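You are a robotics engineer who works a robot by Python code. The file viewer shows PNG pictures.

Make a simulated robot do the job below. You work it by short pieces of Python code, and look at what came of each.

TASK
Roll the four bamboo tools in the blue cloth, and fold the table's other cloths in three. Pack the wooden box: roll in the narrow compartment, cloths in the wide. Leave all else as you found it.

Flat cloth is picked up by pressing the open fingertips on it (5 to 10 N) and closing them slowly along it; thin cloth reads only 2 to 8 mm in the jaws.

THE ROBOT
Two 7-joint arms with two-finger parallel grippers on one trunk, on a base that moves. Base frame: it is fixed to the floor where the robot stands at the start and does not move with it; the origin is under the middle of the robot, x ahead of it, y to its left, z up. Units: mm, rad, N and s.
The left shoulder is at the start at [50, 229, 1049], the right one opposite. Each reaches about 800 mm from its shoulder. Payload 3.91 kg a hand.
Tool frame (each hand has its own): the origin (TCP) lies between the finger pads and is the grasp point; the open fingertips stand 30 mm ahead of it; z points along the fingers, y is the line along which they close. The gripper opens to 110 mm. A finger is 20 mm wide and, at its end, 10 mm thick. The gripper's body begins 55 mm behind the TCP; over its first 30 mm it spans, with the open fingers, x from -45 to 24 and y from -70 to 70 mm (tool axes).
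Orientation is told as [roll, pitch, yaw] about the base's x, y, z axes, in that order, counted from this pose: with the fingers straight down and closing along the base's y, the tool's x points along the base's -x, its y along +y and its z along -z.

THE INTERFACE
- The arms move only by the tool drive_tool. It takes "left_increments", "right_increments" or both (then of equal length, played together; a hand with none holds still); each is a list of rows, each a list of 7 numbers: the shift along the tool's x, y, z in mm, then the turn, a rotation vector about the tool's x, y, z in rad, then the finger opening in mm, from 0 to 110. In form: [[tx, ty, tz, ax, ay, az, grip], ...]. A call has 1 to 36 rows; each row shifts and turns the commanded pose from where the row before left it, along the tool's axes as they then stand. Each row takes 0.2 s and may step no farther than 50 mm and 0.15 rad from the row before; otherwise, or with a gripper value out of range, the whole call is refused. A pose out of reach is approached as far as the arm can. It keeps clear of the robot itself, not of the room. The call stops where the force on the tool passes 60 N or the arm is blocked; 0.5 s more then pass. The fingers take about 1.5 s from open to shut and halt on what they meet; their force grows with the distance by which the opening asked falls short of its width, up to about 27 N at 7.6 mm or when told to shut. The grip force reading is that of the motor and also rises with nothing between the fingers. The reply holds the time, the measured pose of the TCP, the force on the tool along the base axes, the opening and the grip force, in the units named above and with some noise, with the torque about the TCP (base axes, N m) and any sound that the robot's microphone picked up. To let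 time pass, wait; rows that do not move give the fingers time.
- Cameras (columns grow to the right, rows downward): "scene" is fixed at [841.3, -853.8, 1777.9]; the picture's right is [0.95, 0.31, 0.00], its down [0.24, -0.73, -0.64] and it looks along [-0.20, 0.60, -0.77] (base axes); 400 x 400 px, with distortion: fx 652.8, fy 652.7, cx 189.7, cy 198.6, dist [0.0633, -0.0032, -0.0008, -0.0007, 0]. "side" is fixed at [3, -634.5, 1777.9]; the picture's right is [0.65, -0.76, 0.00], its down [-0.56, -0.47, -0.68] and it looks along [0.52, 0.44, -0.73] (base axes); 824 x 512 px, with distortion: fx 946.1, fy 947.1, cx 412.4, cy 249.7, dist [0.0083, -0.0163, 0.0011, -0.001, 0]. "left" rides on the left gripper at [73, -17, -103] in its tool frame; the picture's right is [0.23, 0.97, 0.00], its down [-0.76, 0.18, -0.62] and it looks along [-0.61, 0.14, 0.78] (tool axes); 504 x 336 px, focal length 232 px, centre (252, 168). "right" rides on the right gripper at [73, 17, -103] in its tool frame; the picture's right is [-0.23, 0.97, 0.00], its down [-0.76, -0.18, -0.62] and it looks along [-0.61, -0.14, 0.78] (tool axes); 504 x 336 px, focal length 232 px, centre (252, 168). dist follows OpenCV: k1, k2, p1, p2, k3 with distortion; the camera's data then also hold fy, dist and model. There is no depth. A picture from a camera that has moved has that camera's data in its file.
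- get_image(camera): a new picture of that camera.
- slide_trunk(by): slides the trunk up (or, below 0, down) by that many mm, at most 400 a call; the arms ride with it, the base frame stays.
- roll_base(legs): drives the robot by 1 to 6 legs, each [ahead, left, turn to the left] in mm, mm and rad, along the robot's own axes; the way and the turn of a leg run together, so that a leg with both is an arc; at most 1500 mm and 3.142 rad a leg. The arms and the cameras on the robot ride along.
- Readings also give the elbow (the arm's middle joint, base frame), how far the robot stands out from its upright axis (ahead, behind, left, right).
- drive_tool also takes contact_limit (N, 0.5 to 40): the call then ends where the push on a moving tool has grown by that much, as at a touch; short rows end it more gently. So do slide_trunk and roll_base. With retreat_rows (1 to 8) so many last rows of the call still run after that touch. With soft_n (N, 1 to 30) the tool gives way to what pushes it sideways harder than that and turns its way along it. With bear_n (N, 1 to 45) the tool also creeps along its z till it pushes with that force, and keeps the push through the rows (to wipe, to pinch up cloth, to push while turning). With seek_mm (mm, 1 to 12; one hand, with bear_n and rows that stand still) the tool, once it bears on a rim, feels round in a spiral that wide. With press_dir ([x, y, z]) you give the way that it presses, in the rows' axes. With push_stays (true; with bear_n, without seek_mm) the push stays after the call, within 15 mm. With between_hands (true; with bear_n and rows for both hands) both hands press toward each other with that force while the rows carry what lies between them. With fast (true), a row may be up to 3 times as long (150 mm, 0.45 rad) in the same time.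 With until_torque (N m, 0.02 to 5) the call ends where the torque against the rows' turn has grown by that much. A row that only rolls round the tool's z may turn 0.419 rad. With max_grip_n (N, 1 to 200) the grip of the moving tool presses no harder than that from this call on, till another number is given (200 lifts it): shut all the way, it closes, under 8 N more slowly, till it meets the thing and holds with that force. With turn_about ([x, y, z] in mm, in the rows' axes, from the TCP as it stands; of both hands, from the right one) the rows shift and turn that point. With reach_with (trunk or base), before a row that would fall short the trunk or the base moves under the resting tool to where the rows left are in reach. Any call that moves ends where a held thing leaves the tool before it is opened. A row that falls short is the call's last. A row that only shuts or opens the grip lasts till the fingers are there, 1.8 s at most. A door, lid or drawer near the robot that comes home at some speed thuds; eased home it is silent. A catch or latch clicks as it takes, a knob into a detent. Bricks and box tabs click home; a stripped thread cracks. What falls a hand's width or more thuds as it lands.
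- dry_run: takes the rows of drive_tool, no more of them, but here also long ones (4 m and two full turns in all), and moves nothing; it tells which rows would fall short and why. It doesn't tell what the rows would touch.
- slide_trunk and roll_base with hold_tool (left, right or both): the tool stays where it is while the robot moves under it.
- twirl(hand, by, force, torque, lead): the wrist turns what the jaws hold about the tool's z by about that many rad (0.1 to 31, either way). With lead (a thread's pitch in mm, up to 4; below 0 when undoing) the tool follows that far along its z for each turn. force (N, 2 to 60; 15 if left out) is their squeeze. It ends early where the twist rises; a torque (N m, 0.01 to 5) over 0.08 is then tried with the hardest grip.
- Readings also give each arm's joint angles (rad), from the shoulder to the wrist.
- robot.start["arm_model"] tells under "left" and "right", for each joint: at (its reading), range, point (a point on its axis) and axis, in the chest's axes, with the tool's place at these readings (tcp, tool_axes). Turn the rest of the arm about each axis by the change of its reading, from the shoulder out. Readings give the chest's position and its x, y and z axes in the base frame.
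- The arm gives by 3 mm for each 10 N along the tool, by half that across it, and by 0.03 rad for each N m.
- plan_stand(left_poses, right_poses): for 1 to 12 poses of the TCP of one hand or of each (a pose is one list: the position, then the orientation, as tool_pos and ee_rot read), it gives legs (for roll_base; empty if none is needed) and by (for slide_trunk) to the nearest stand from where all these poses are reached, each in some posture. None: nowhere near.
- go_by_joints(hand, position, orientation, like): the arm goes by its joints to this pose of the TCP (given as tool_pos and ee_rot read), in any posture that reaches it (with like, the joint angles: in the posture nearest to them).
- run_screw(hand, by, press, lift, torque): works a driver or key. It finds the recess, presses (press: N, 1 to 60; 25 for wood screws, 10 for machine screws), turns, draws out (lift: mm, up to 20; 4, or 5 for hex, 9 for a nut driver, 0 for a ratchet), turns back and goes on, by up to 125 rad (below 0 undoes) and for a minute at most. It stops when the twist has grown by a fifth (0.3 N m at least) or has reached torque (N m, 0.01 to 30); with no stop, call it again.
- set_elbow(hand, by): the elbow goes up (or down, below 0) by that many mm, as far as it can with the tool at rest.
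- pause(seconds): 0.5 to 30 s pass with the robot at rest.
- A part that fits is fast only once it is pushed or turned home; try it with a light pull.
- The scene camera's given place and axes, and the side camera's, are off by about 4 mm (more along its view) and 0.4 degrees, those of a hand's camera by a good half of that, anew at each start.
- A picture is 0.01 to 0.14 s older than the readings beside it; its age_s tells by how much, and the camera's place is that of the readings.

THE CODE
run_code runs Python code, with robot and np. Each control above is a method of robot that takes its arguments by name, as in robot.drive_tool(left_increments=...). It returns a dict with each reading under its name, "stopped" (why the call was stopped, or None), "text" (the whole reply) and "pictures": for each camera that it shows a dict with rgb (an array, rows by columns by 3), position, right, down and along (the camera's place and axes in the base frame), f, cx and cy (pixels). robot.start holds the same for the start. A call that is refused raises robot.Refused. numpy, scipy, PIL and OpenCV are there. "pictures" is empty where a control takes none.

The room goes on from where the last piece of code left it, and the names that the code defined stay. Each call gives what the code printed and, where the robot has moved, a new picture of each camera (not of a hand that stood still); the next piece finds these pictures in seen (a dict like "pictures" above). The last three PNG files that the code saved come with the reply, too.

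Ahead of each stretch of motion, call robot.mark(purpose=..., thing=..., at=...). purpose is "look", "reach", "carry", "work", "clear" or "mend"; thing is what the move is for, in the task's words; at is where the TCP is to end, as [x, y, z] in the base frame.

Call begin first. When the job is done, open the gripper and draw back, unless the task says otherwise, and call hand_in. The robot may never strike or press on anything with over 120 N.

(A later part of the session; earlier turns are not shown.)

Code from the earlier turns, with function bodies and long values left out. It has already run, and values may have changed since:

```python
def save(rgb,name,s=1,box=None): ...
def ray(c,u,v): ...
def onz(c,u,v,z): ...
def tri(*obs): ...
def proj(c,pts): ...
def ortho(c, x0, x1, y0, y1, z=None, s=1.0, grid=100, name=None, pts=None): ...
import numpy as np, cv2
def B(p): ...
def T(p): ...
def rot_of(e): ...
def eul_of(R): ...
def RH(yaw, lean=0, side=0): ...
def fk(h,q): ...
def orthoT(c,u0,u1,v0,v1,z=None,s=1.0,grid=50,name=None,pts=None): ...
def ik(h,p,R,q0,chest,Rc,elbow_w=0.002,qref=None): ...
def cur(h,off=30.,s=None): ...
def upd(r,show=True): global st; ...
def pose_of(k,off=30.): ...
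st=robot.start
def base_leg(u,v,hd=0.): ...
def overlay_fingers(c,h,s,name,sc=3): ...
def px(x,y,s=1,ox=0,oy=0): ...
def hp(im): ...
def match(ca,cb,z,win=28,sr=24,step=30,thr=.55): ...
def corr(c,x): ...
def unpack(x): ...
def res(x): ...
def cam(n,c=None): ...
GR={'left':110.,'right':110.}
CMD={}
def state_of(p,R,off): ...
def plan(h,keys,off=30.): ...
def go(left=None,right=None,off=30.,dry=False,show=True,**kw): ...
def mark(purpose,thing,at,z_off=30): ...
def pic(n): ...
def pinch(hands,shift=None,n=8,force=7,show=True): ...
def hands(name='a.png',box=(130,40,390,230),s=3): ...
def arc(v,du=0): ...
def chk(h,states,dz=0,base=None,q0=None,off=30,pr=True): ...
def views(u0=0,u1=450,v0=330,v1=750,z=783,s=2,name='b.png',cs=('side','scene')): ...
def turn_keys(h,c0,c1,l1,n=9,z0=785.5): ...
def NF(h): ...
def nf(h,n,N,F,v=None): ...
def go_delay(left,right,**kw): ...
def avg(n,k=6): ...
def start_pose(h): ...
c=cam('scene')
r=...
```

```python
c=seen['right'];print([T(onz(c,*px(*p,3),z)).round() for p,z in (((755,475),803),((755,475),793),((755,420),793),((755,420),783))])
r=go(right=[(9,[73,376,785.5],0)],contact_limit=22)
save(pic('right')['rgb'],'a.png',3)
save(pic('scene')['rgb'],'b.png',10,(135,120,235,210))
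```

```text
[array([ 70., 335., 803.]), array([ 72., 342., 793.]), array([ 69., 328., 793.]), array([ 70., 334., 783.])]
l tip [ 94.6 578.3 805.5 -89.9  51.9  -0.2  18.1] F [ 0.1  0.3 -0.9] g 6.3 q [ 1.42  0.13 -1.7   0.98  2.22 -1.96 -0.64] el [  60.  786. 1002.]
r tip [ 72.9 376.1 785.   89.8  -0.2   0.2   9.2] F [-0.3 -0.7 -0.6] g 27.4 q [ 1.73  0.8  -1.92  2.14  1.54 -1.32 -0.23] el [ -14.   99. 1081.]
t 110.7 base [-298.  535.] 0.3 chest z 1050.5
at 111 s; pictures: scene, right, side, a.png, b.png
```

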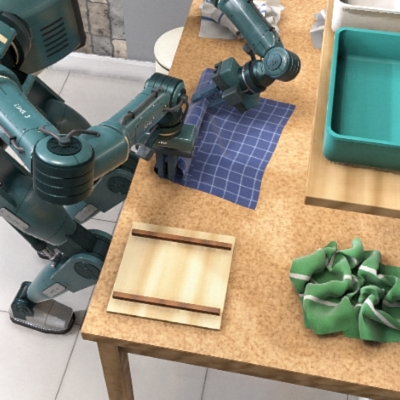

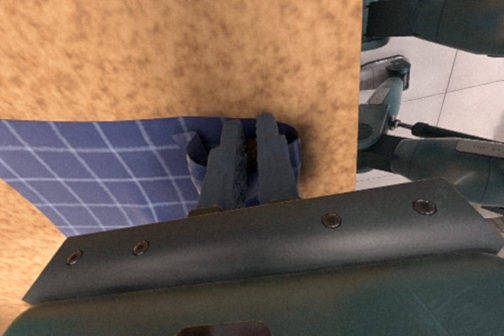

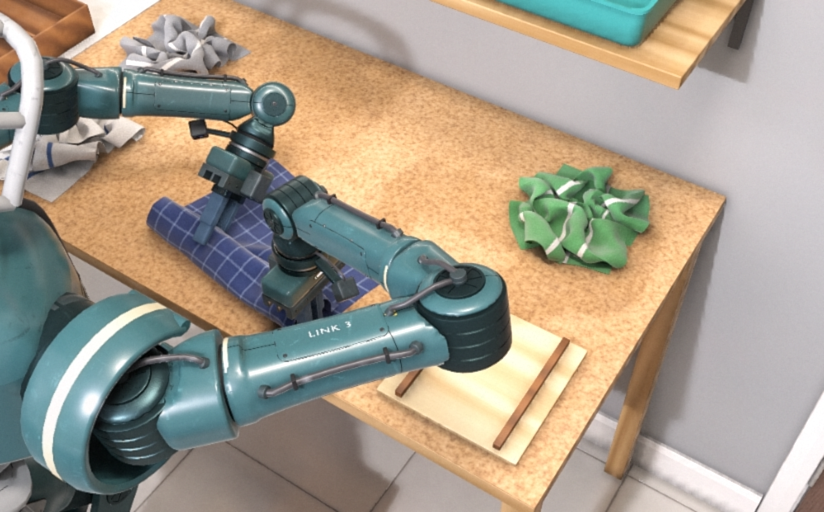

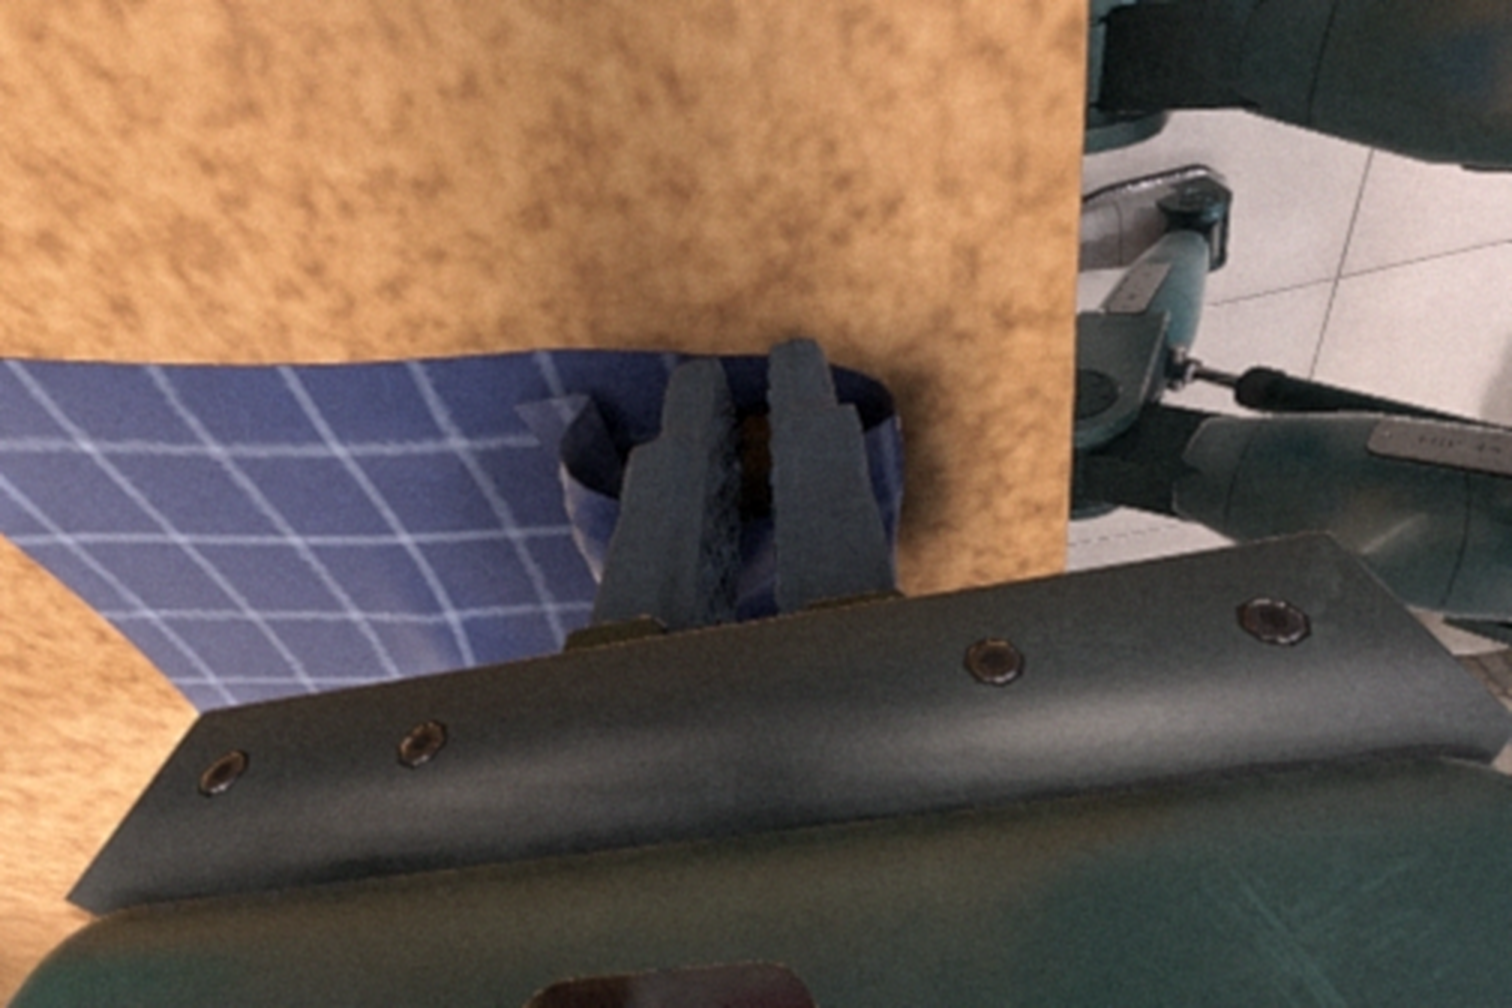

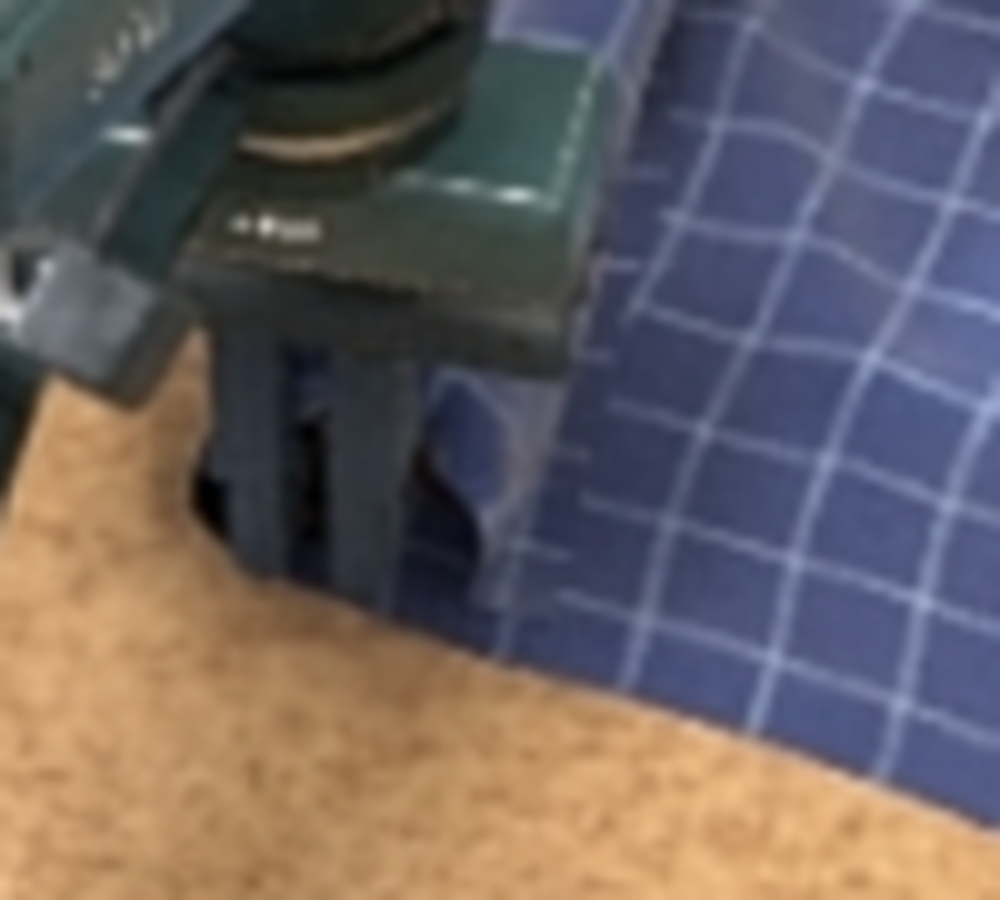

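```python
mark('clear','bamboo sticks',[72,356,790])
r=go(right=[(1,None,17)],show=False)
mark('reach','blue cloth with tools',[86,440,789])
r=go(right=[(3,[72,358,792,90,0,0],20),(3,[76,368,826,90,-3],50),(5,[85,438,830,90,-10],80)])
orthoT(pic('right'),20,200,350,560,z=798,s=4,grid=10,name='a.png')
save(pic('scene')['rgb'],'b.png',8,(135,70,275,210))
```

```text
l tip [ 94.5 578.3 805.5 -89.9  51.9  -0.3  18.1] F [ 0.   0.  -0.7] g 6.5 q [ 1.42  0.13 -1.7   0.97  2.22 -1.96 -0.65] el [  60.  786. 1003.]
r tip [ 85.  437.8 830.1  89.8  -9.9   0.   79.6] F [-1.  -0.5 -0.2] g 0.1 q [ 1.81  0.61 -1.83  2.17  1.49 -1.35  0.  ] el [  16.  145. 1109.]
t 114.0 base [-298.  535.] 0.3 chest z 1050.9
at 114 s; pictures: scene, right, side, a.png, b.png
```

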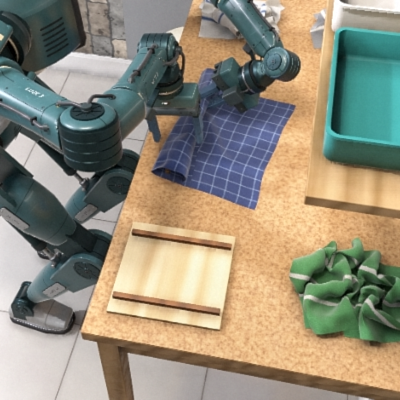

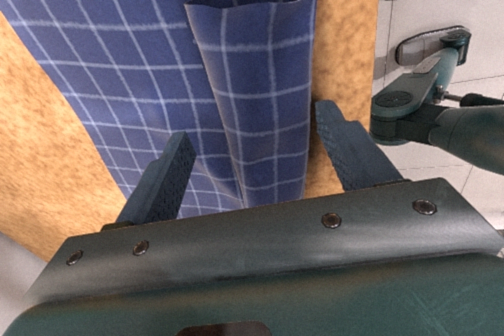

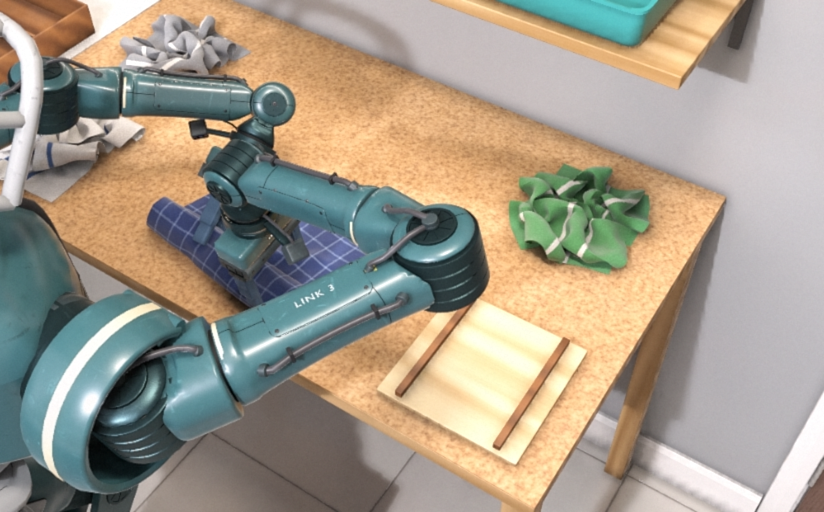

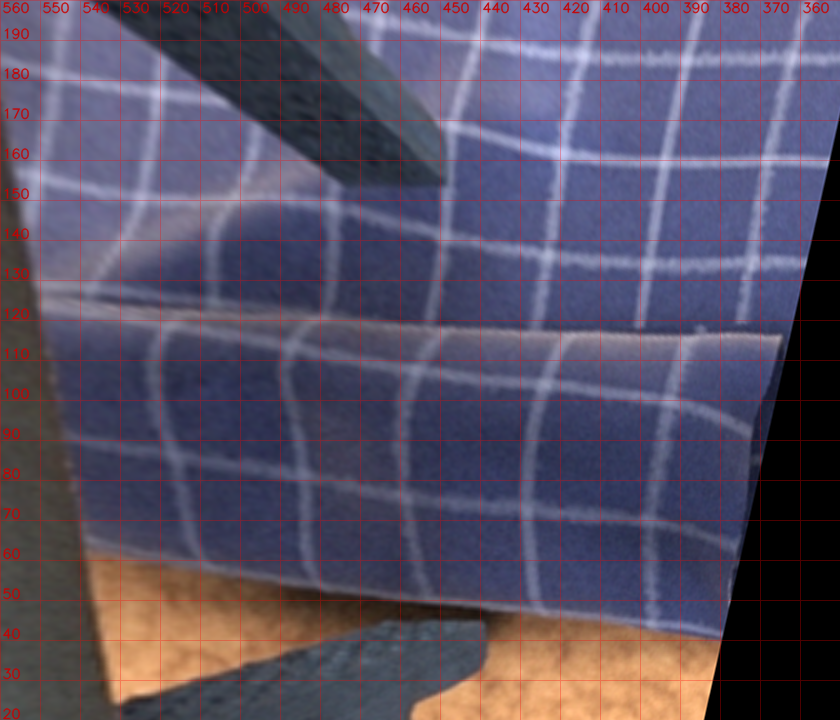

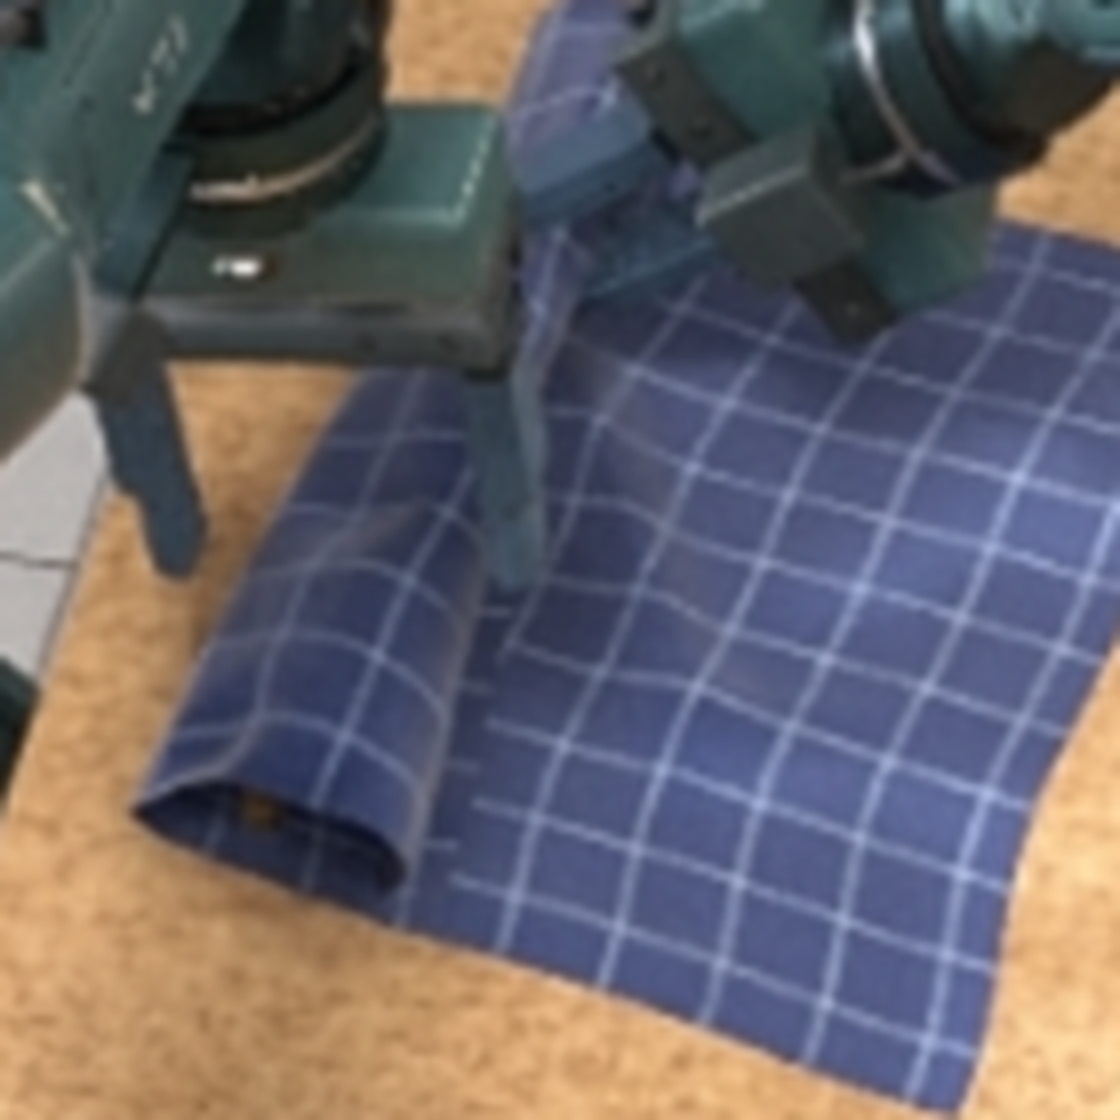

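```python
def release(keys,**kw):
    a={};ps={};N=None
    for h in keys: GR[h]=st[h+'_opening']
    for it in range(30):
        for h,k in keys.items(): a[h+'_increments'],ps[h]=plan(h,k,30.,N)
        A=np.vstack(list(a.values()))
        if np.linalg.norm(A[:,:3],axis=1).max()<48 and np.linalg.norm(A[:,3:6],axis=1).max()<.145: break
        N=len(A)//len(a)+1
    for h in ps:
        rows=a[h+'_increments'];g=[r[6] for r in rows];g=g[:1]+g[:-2]+g[-1:]
        for i,r_ in enumerate(rows): r_[6]=max(g[i],st[h+'_opening']+3.5)
        GR[h]=rows[-1][6];CMD[h]=ps[h][-1]
    return upd(robot.drive_tool(**a,**kw))
mark('clear','blue cloth with tools',[102,595,830])
r=release(dict(left=[nf('left',4,(100,812),(140,793)),(3,[122,582,824,-90,14,0],66),(4,[102,598,830,-90,-10,0],80)]),max_grip_n=200)
views(z=798,cs=('left','right'),u0=20,u1=220,s=2,name='a.png')
save(pic('scene')['rgb'],'b.png',8,(135,70,275,210))
```

```text
l tip [101.3 597.9 830.2 -90.  -10.1   0.3  80.2] F [ 0.1 -0.2 -0.6] g 0.2 q [ 1.78  0.48 -1.79  2.05  1.5  -1.37 -0.  ] el [  31.  892. 1103.]
r tip [ 85.  437.8 830.2  89.9  -9.8  -0.1  79.6] F [-0.5 -0.2 -0.4] g 0.0 q [ 1.81  0.61 -1.83  2.17  1.49 -1.36 -0.  ] el [  15.  145. 1108.]
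t 116.8 base [-298.  535.] 0.3 chest z 1049.6
at 117 s; pictures: scene, left, side, a.png, b.png
```

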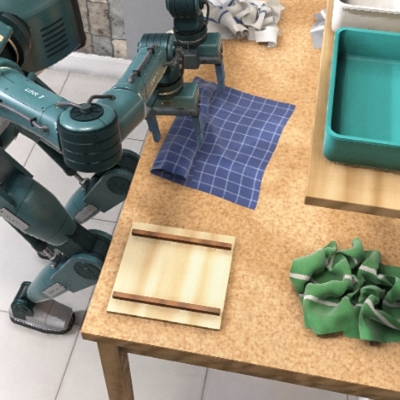

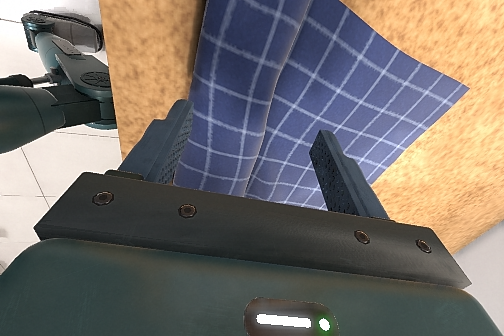

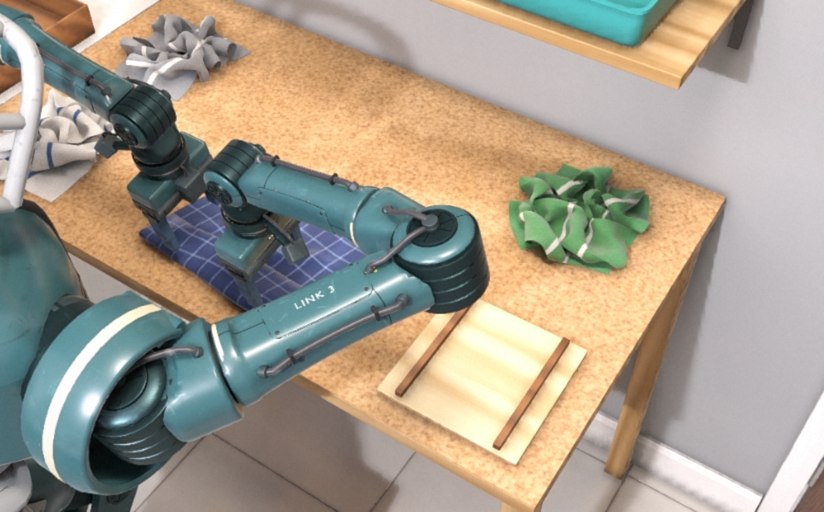

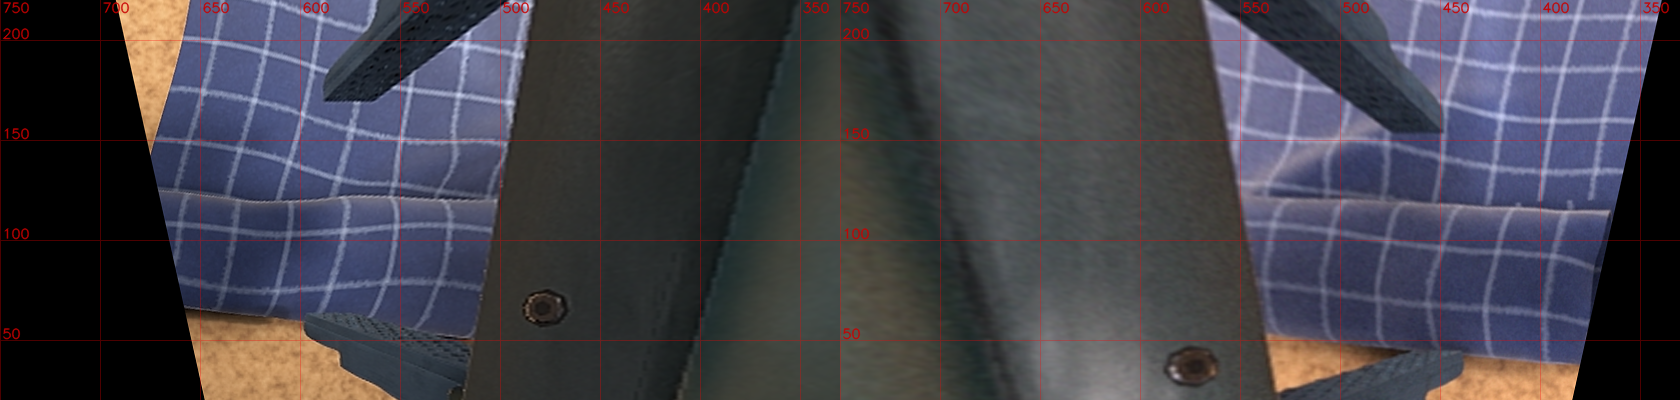

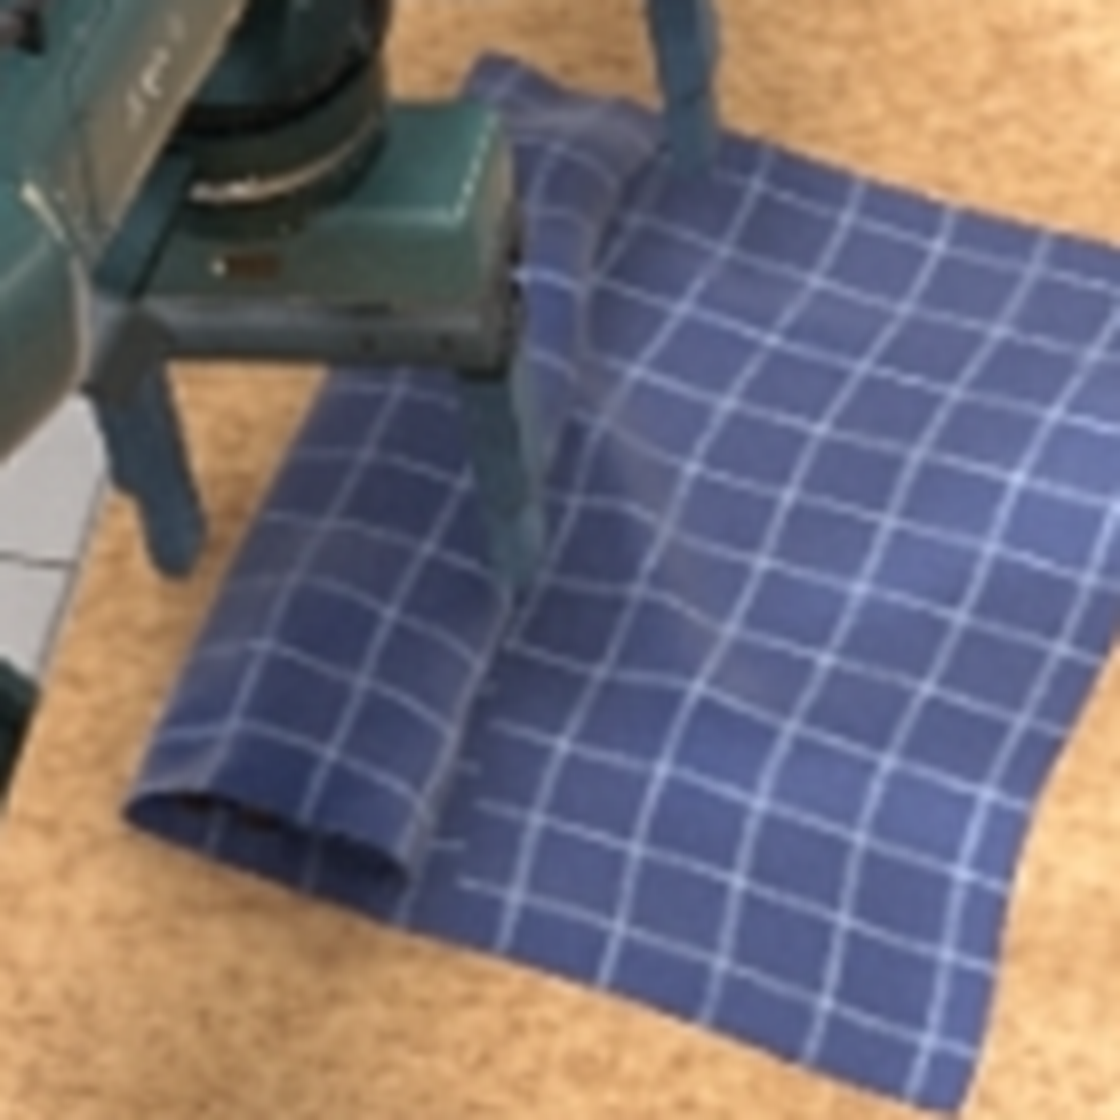

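```python
VR,VL=440,598
def gather(cR,cL,oR,oL,force=14,lean=-2):
    mark('reach','blue cloth with tools',[cR,VR,786])
    go(left=[(2,[cL,VL,812,-90,lean-2,0],oL),(3,[cL,VL,785.8,None,lean],oL)],right=[(2,[cR,VR,812,90,lean-2,0],oR),(3,[cR,VR,785.8,None,lean],oR)],show=False)
    mark('work','blue cloth with tools',[cR,VR,785])
    GR['left']=GR['right']=0.
    return go(left=[(3,[cL,VL,784.8],0),(5,None,0)],right=[(3,[cR,VR,784.8],0),(5,None,0)],max_grip_n=force)
r=gather(80,91,90,80)
hands(box=(110,0,400,230))
save(pic('scene')['rgb'],'b.png',8,(135,70,275,210))
```

```text
l tip [ 90.4 598.4 785.4 -90.3  -1.5   0.1  32.5] F [-2.1  0.4  1. ] g 12.6 q [ 1.69  0.46 -1.85  1.96  1.56 -1.32 -0.09] el [  37.  887. 1078.]
r tip [ 80.7 440.1 786.7  89.5  -2.5   0.1  39.1] F [0.8 0.1 4.9] g 13.0 q [ 1.72  0.58 -1.89  2.07  1.53 -1.31 -0.07] el [  24.  154. 1085.]
t 122.3 base [-298.  535.] 0.3 chest z 1049.6
at 122 s; pictures: scene, right, left, side, a.png, b.png
```

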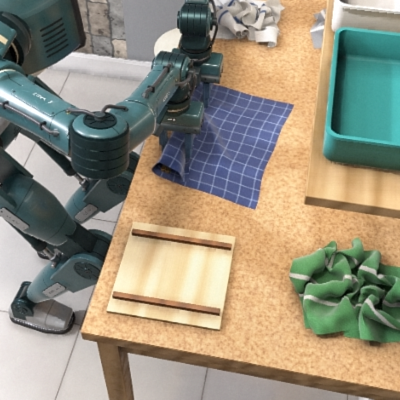

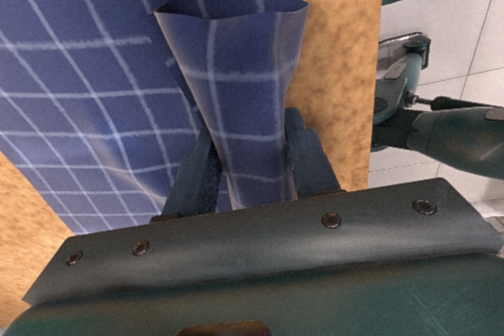

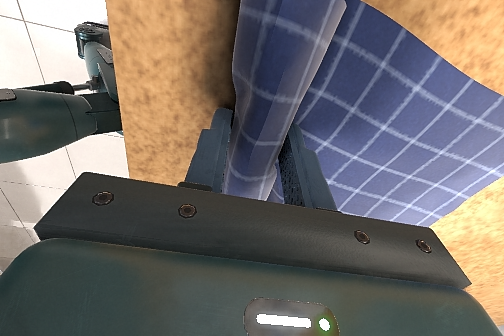

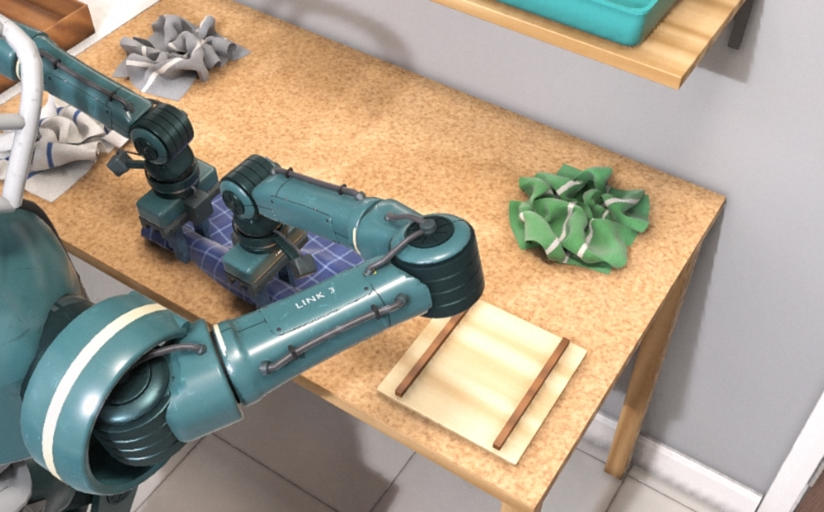

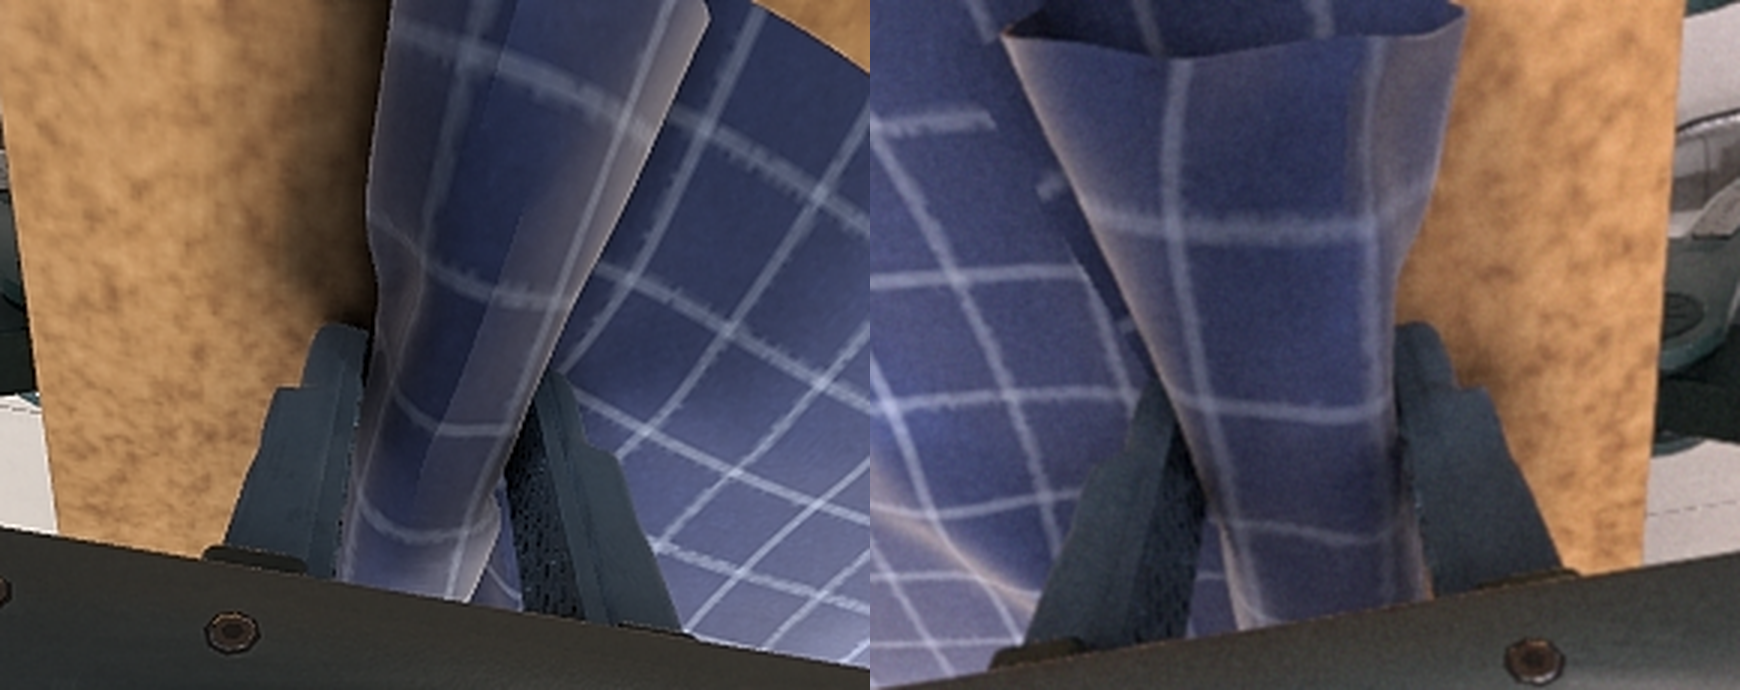

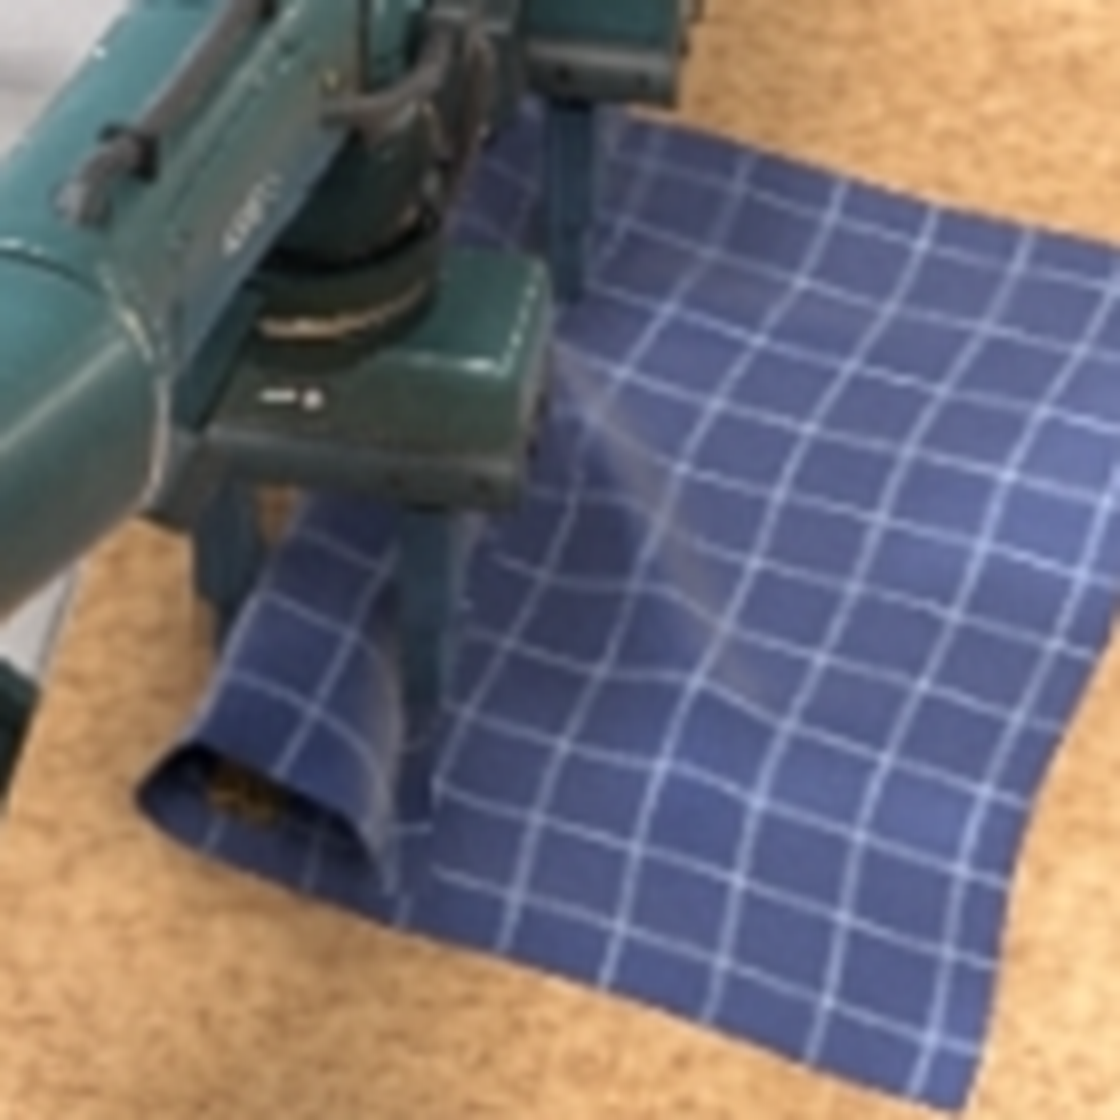

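```python
def roll_keys(h,c0,path,dv=0):
    s=cur(h);l0=s[4];rel=np.array([s[0]-c0[0],s[2]-c0[1]]);ks=[]
    for i,(n,l,du,cz) in enumerate(path):
        d=np.radians(l-l0)
        rr=np.array([rel[0]*np.cos(d)+rel[1]*np.sin(d),-rel[0]*np.sin(d)+rel[1]*np.cos(d)])
        ks.append((n,[c0[0]+du+rr[0],s[1]+dv*(i+1)/len(path),cz+rr[1],-90 if h=='left' else 90,l,0]))
    return ks
pa=[(3,14,2,808),(3,38,8,823),(3,54,16,824),(2,55,25,815.5)]
mark('work','blue cloth with tools',[99,VR,810])
r=go(left=roll_keys('left',(91,795),[(n,l,du*1.1,z) for n,l,du,z in pa]),right=roll_keys('right',(81,795),pa))
hands(box=(110,0,400,230))
save(pic('scene')['rgb'],'b.png',8,(135,70,275,210))
```

```text
STOPPED: stopped in row 6 (right hand): the held thing left the tool; the commanded pose is now the measured one
l tip [ 92.1 597.9 812.9 -89.8  32.1   0.1   0. ] F [-0.4  0.2  0.5] g 21.6 q [ 1.57  0.34 -1.73  1.43  2.08 -1.68 -0.5 ] el [  52.  850. 1046.]
r tip [ 82.3 440.4 819.3  90.2  32.8  -0.2   2.1] F [ 0.8 -0.2  7.4] g 7.0 q [ 1.62  0.45 -1.78  1.53  2.13 -1.66 -0.52] el [  44.  190. 1060.]
t 124.8 base [-298.  535.] 0.3 chest z 1050.5
at 125 s; pictures: scene, right, left, side, a.png, b.png
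```

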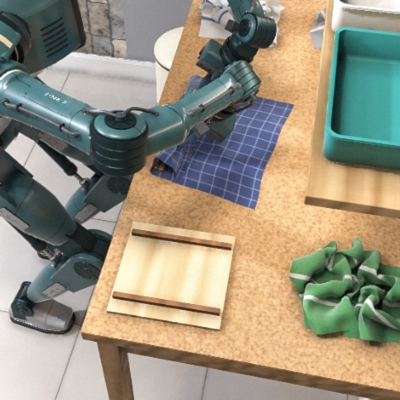

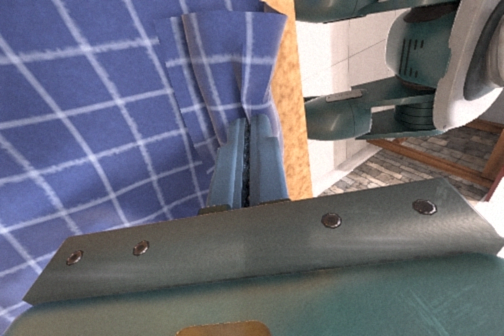

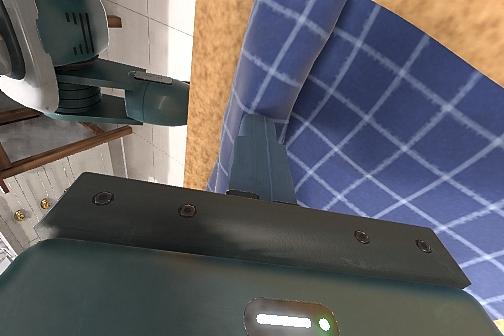

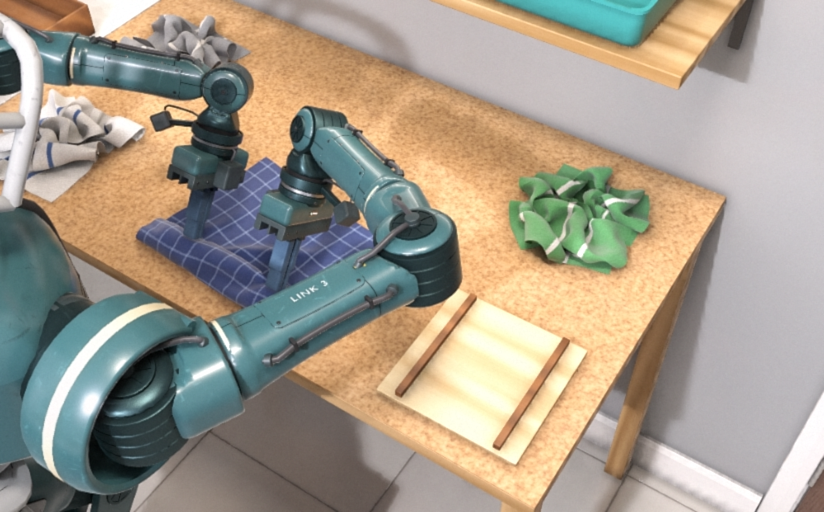

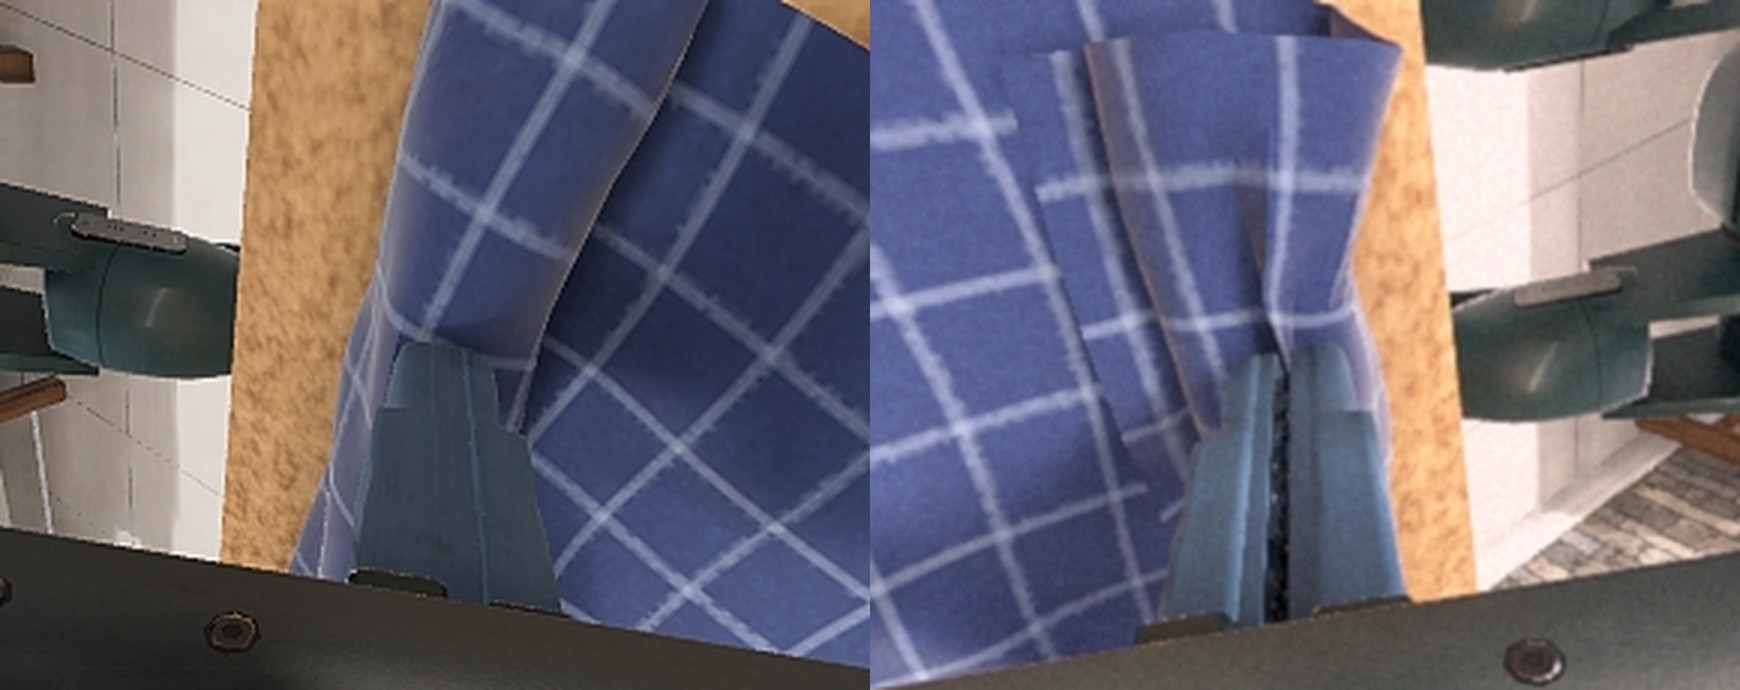

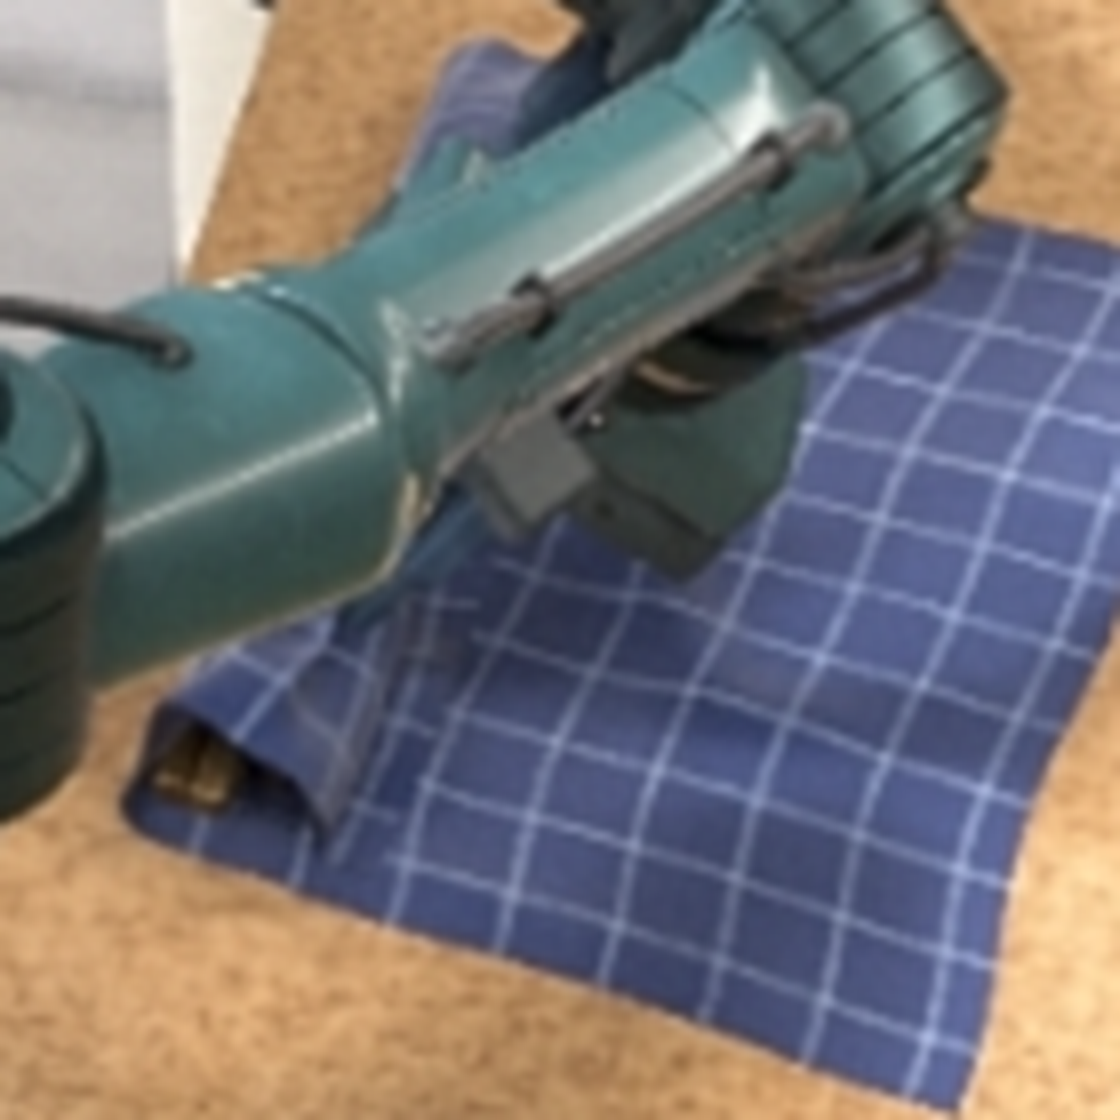

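```python
CMD.pop('left',None);CMD.pop('right',None)
orthoT(pic('scene'),0,380,300,750,z=782,s=2,name='a.png')
mark('clear','blue cloth',[110,440,845])
r=go(left=[(2,[97,598,820,-90,30,0],14),(3,[118,598,845,-90,20],30)],right=[(2,[87,440,826,90,30,0],22),(3,[108,440,848,90,20],36)],max_grip_n=200)
views(z=782,cs=('left','right'),u0=20,u1=380,v0=300,s=2,name='b.png')
save(pic('scene')['rgb'],'c.png',7,(135,60,305,220))
```

```text
l tip [118.3 597.7 844.5 -90.1  20.1   0.1  30. ] F [-0.3  0.1 -0.1] g 0.0 q [ 1.66  0.37 -1.7   1.52  1.98 -1.64 -0.45] el [  48.  860. 1075.]
r tip [108.3 439.7 848.1  90.1  19.8  -0.2  35.5] F [-0.4 -0.1 -1.3] g 0.0 q [ 1.72  0.49 -1.75  1.63  2.   -1.6  -0.46] el [  36.  179. 1088.]
t 126.8 base [-298.  535.] 0.3 chest z 1050.4
at 127 s; pictures: scene, right, left, side, a.png, b.png, c.png
```

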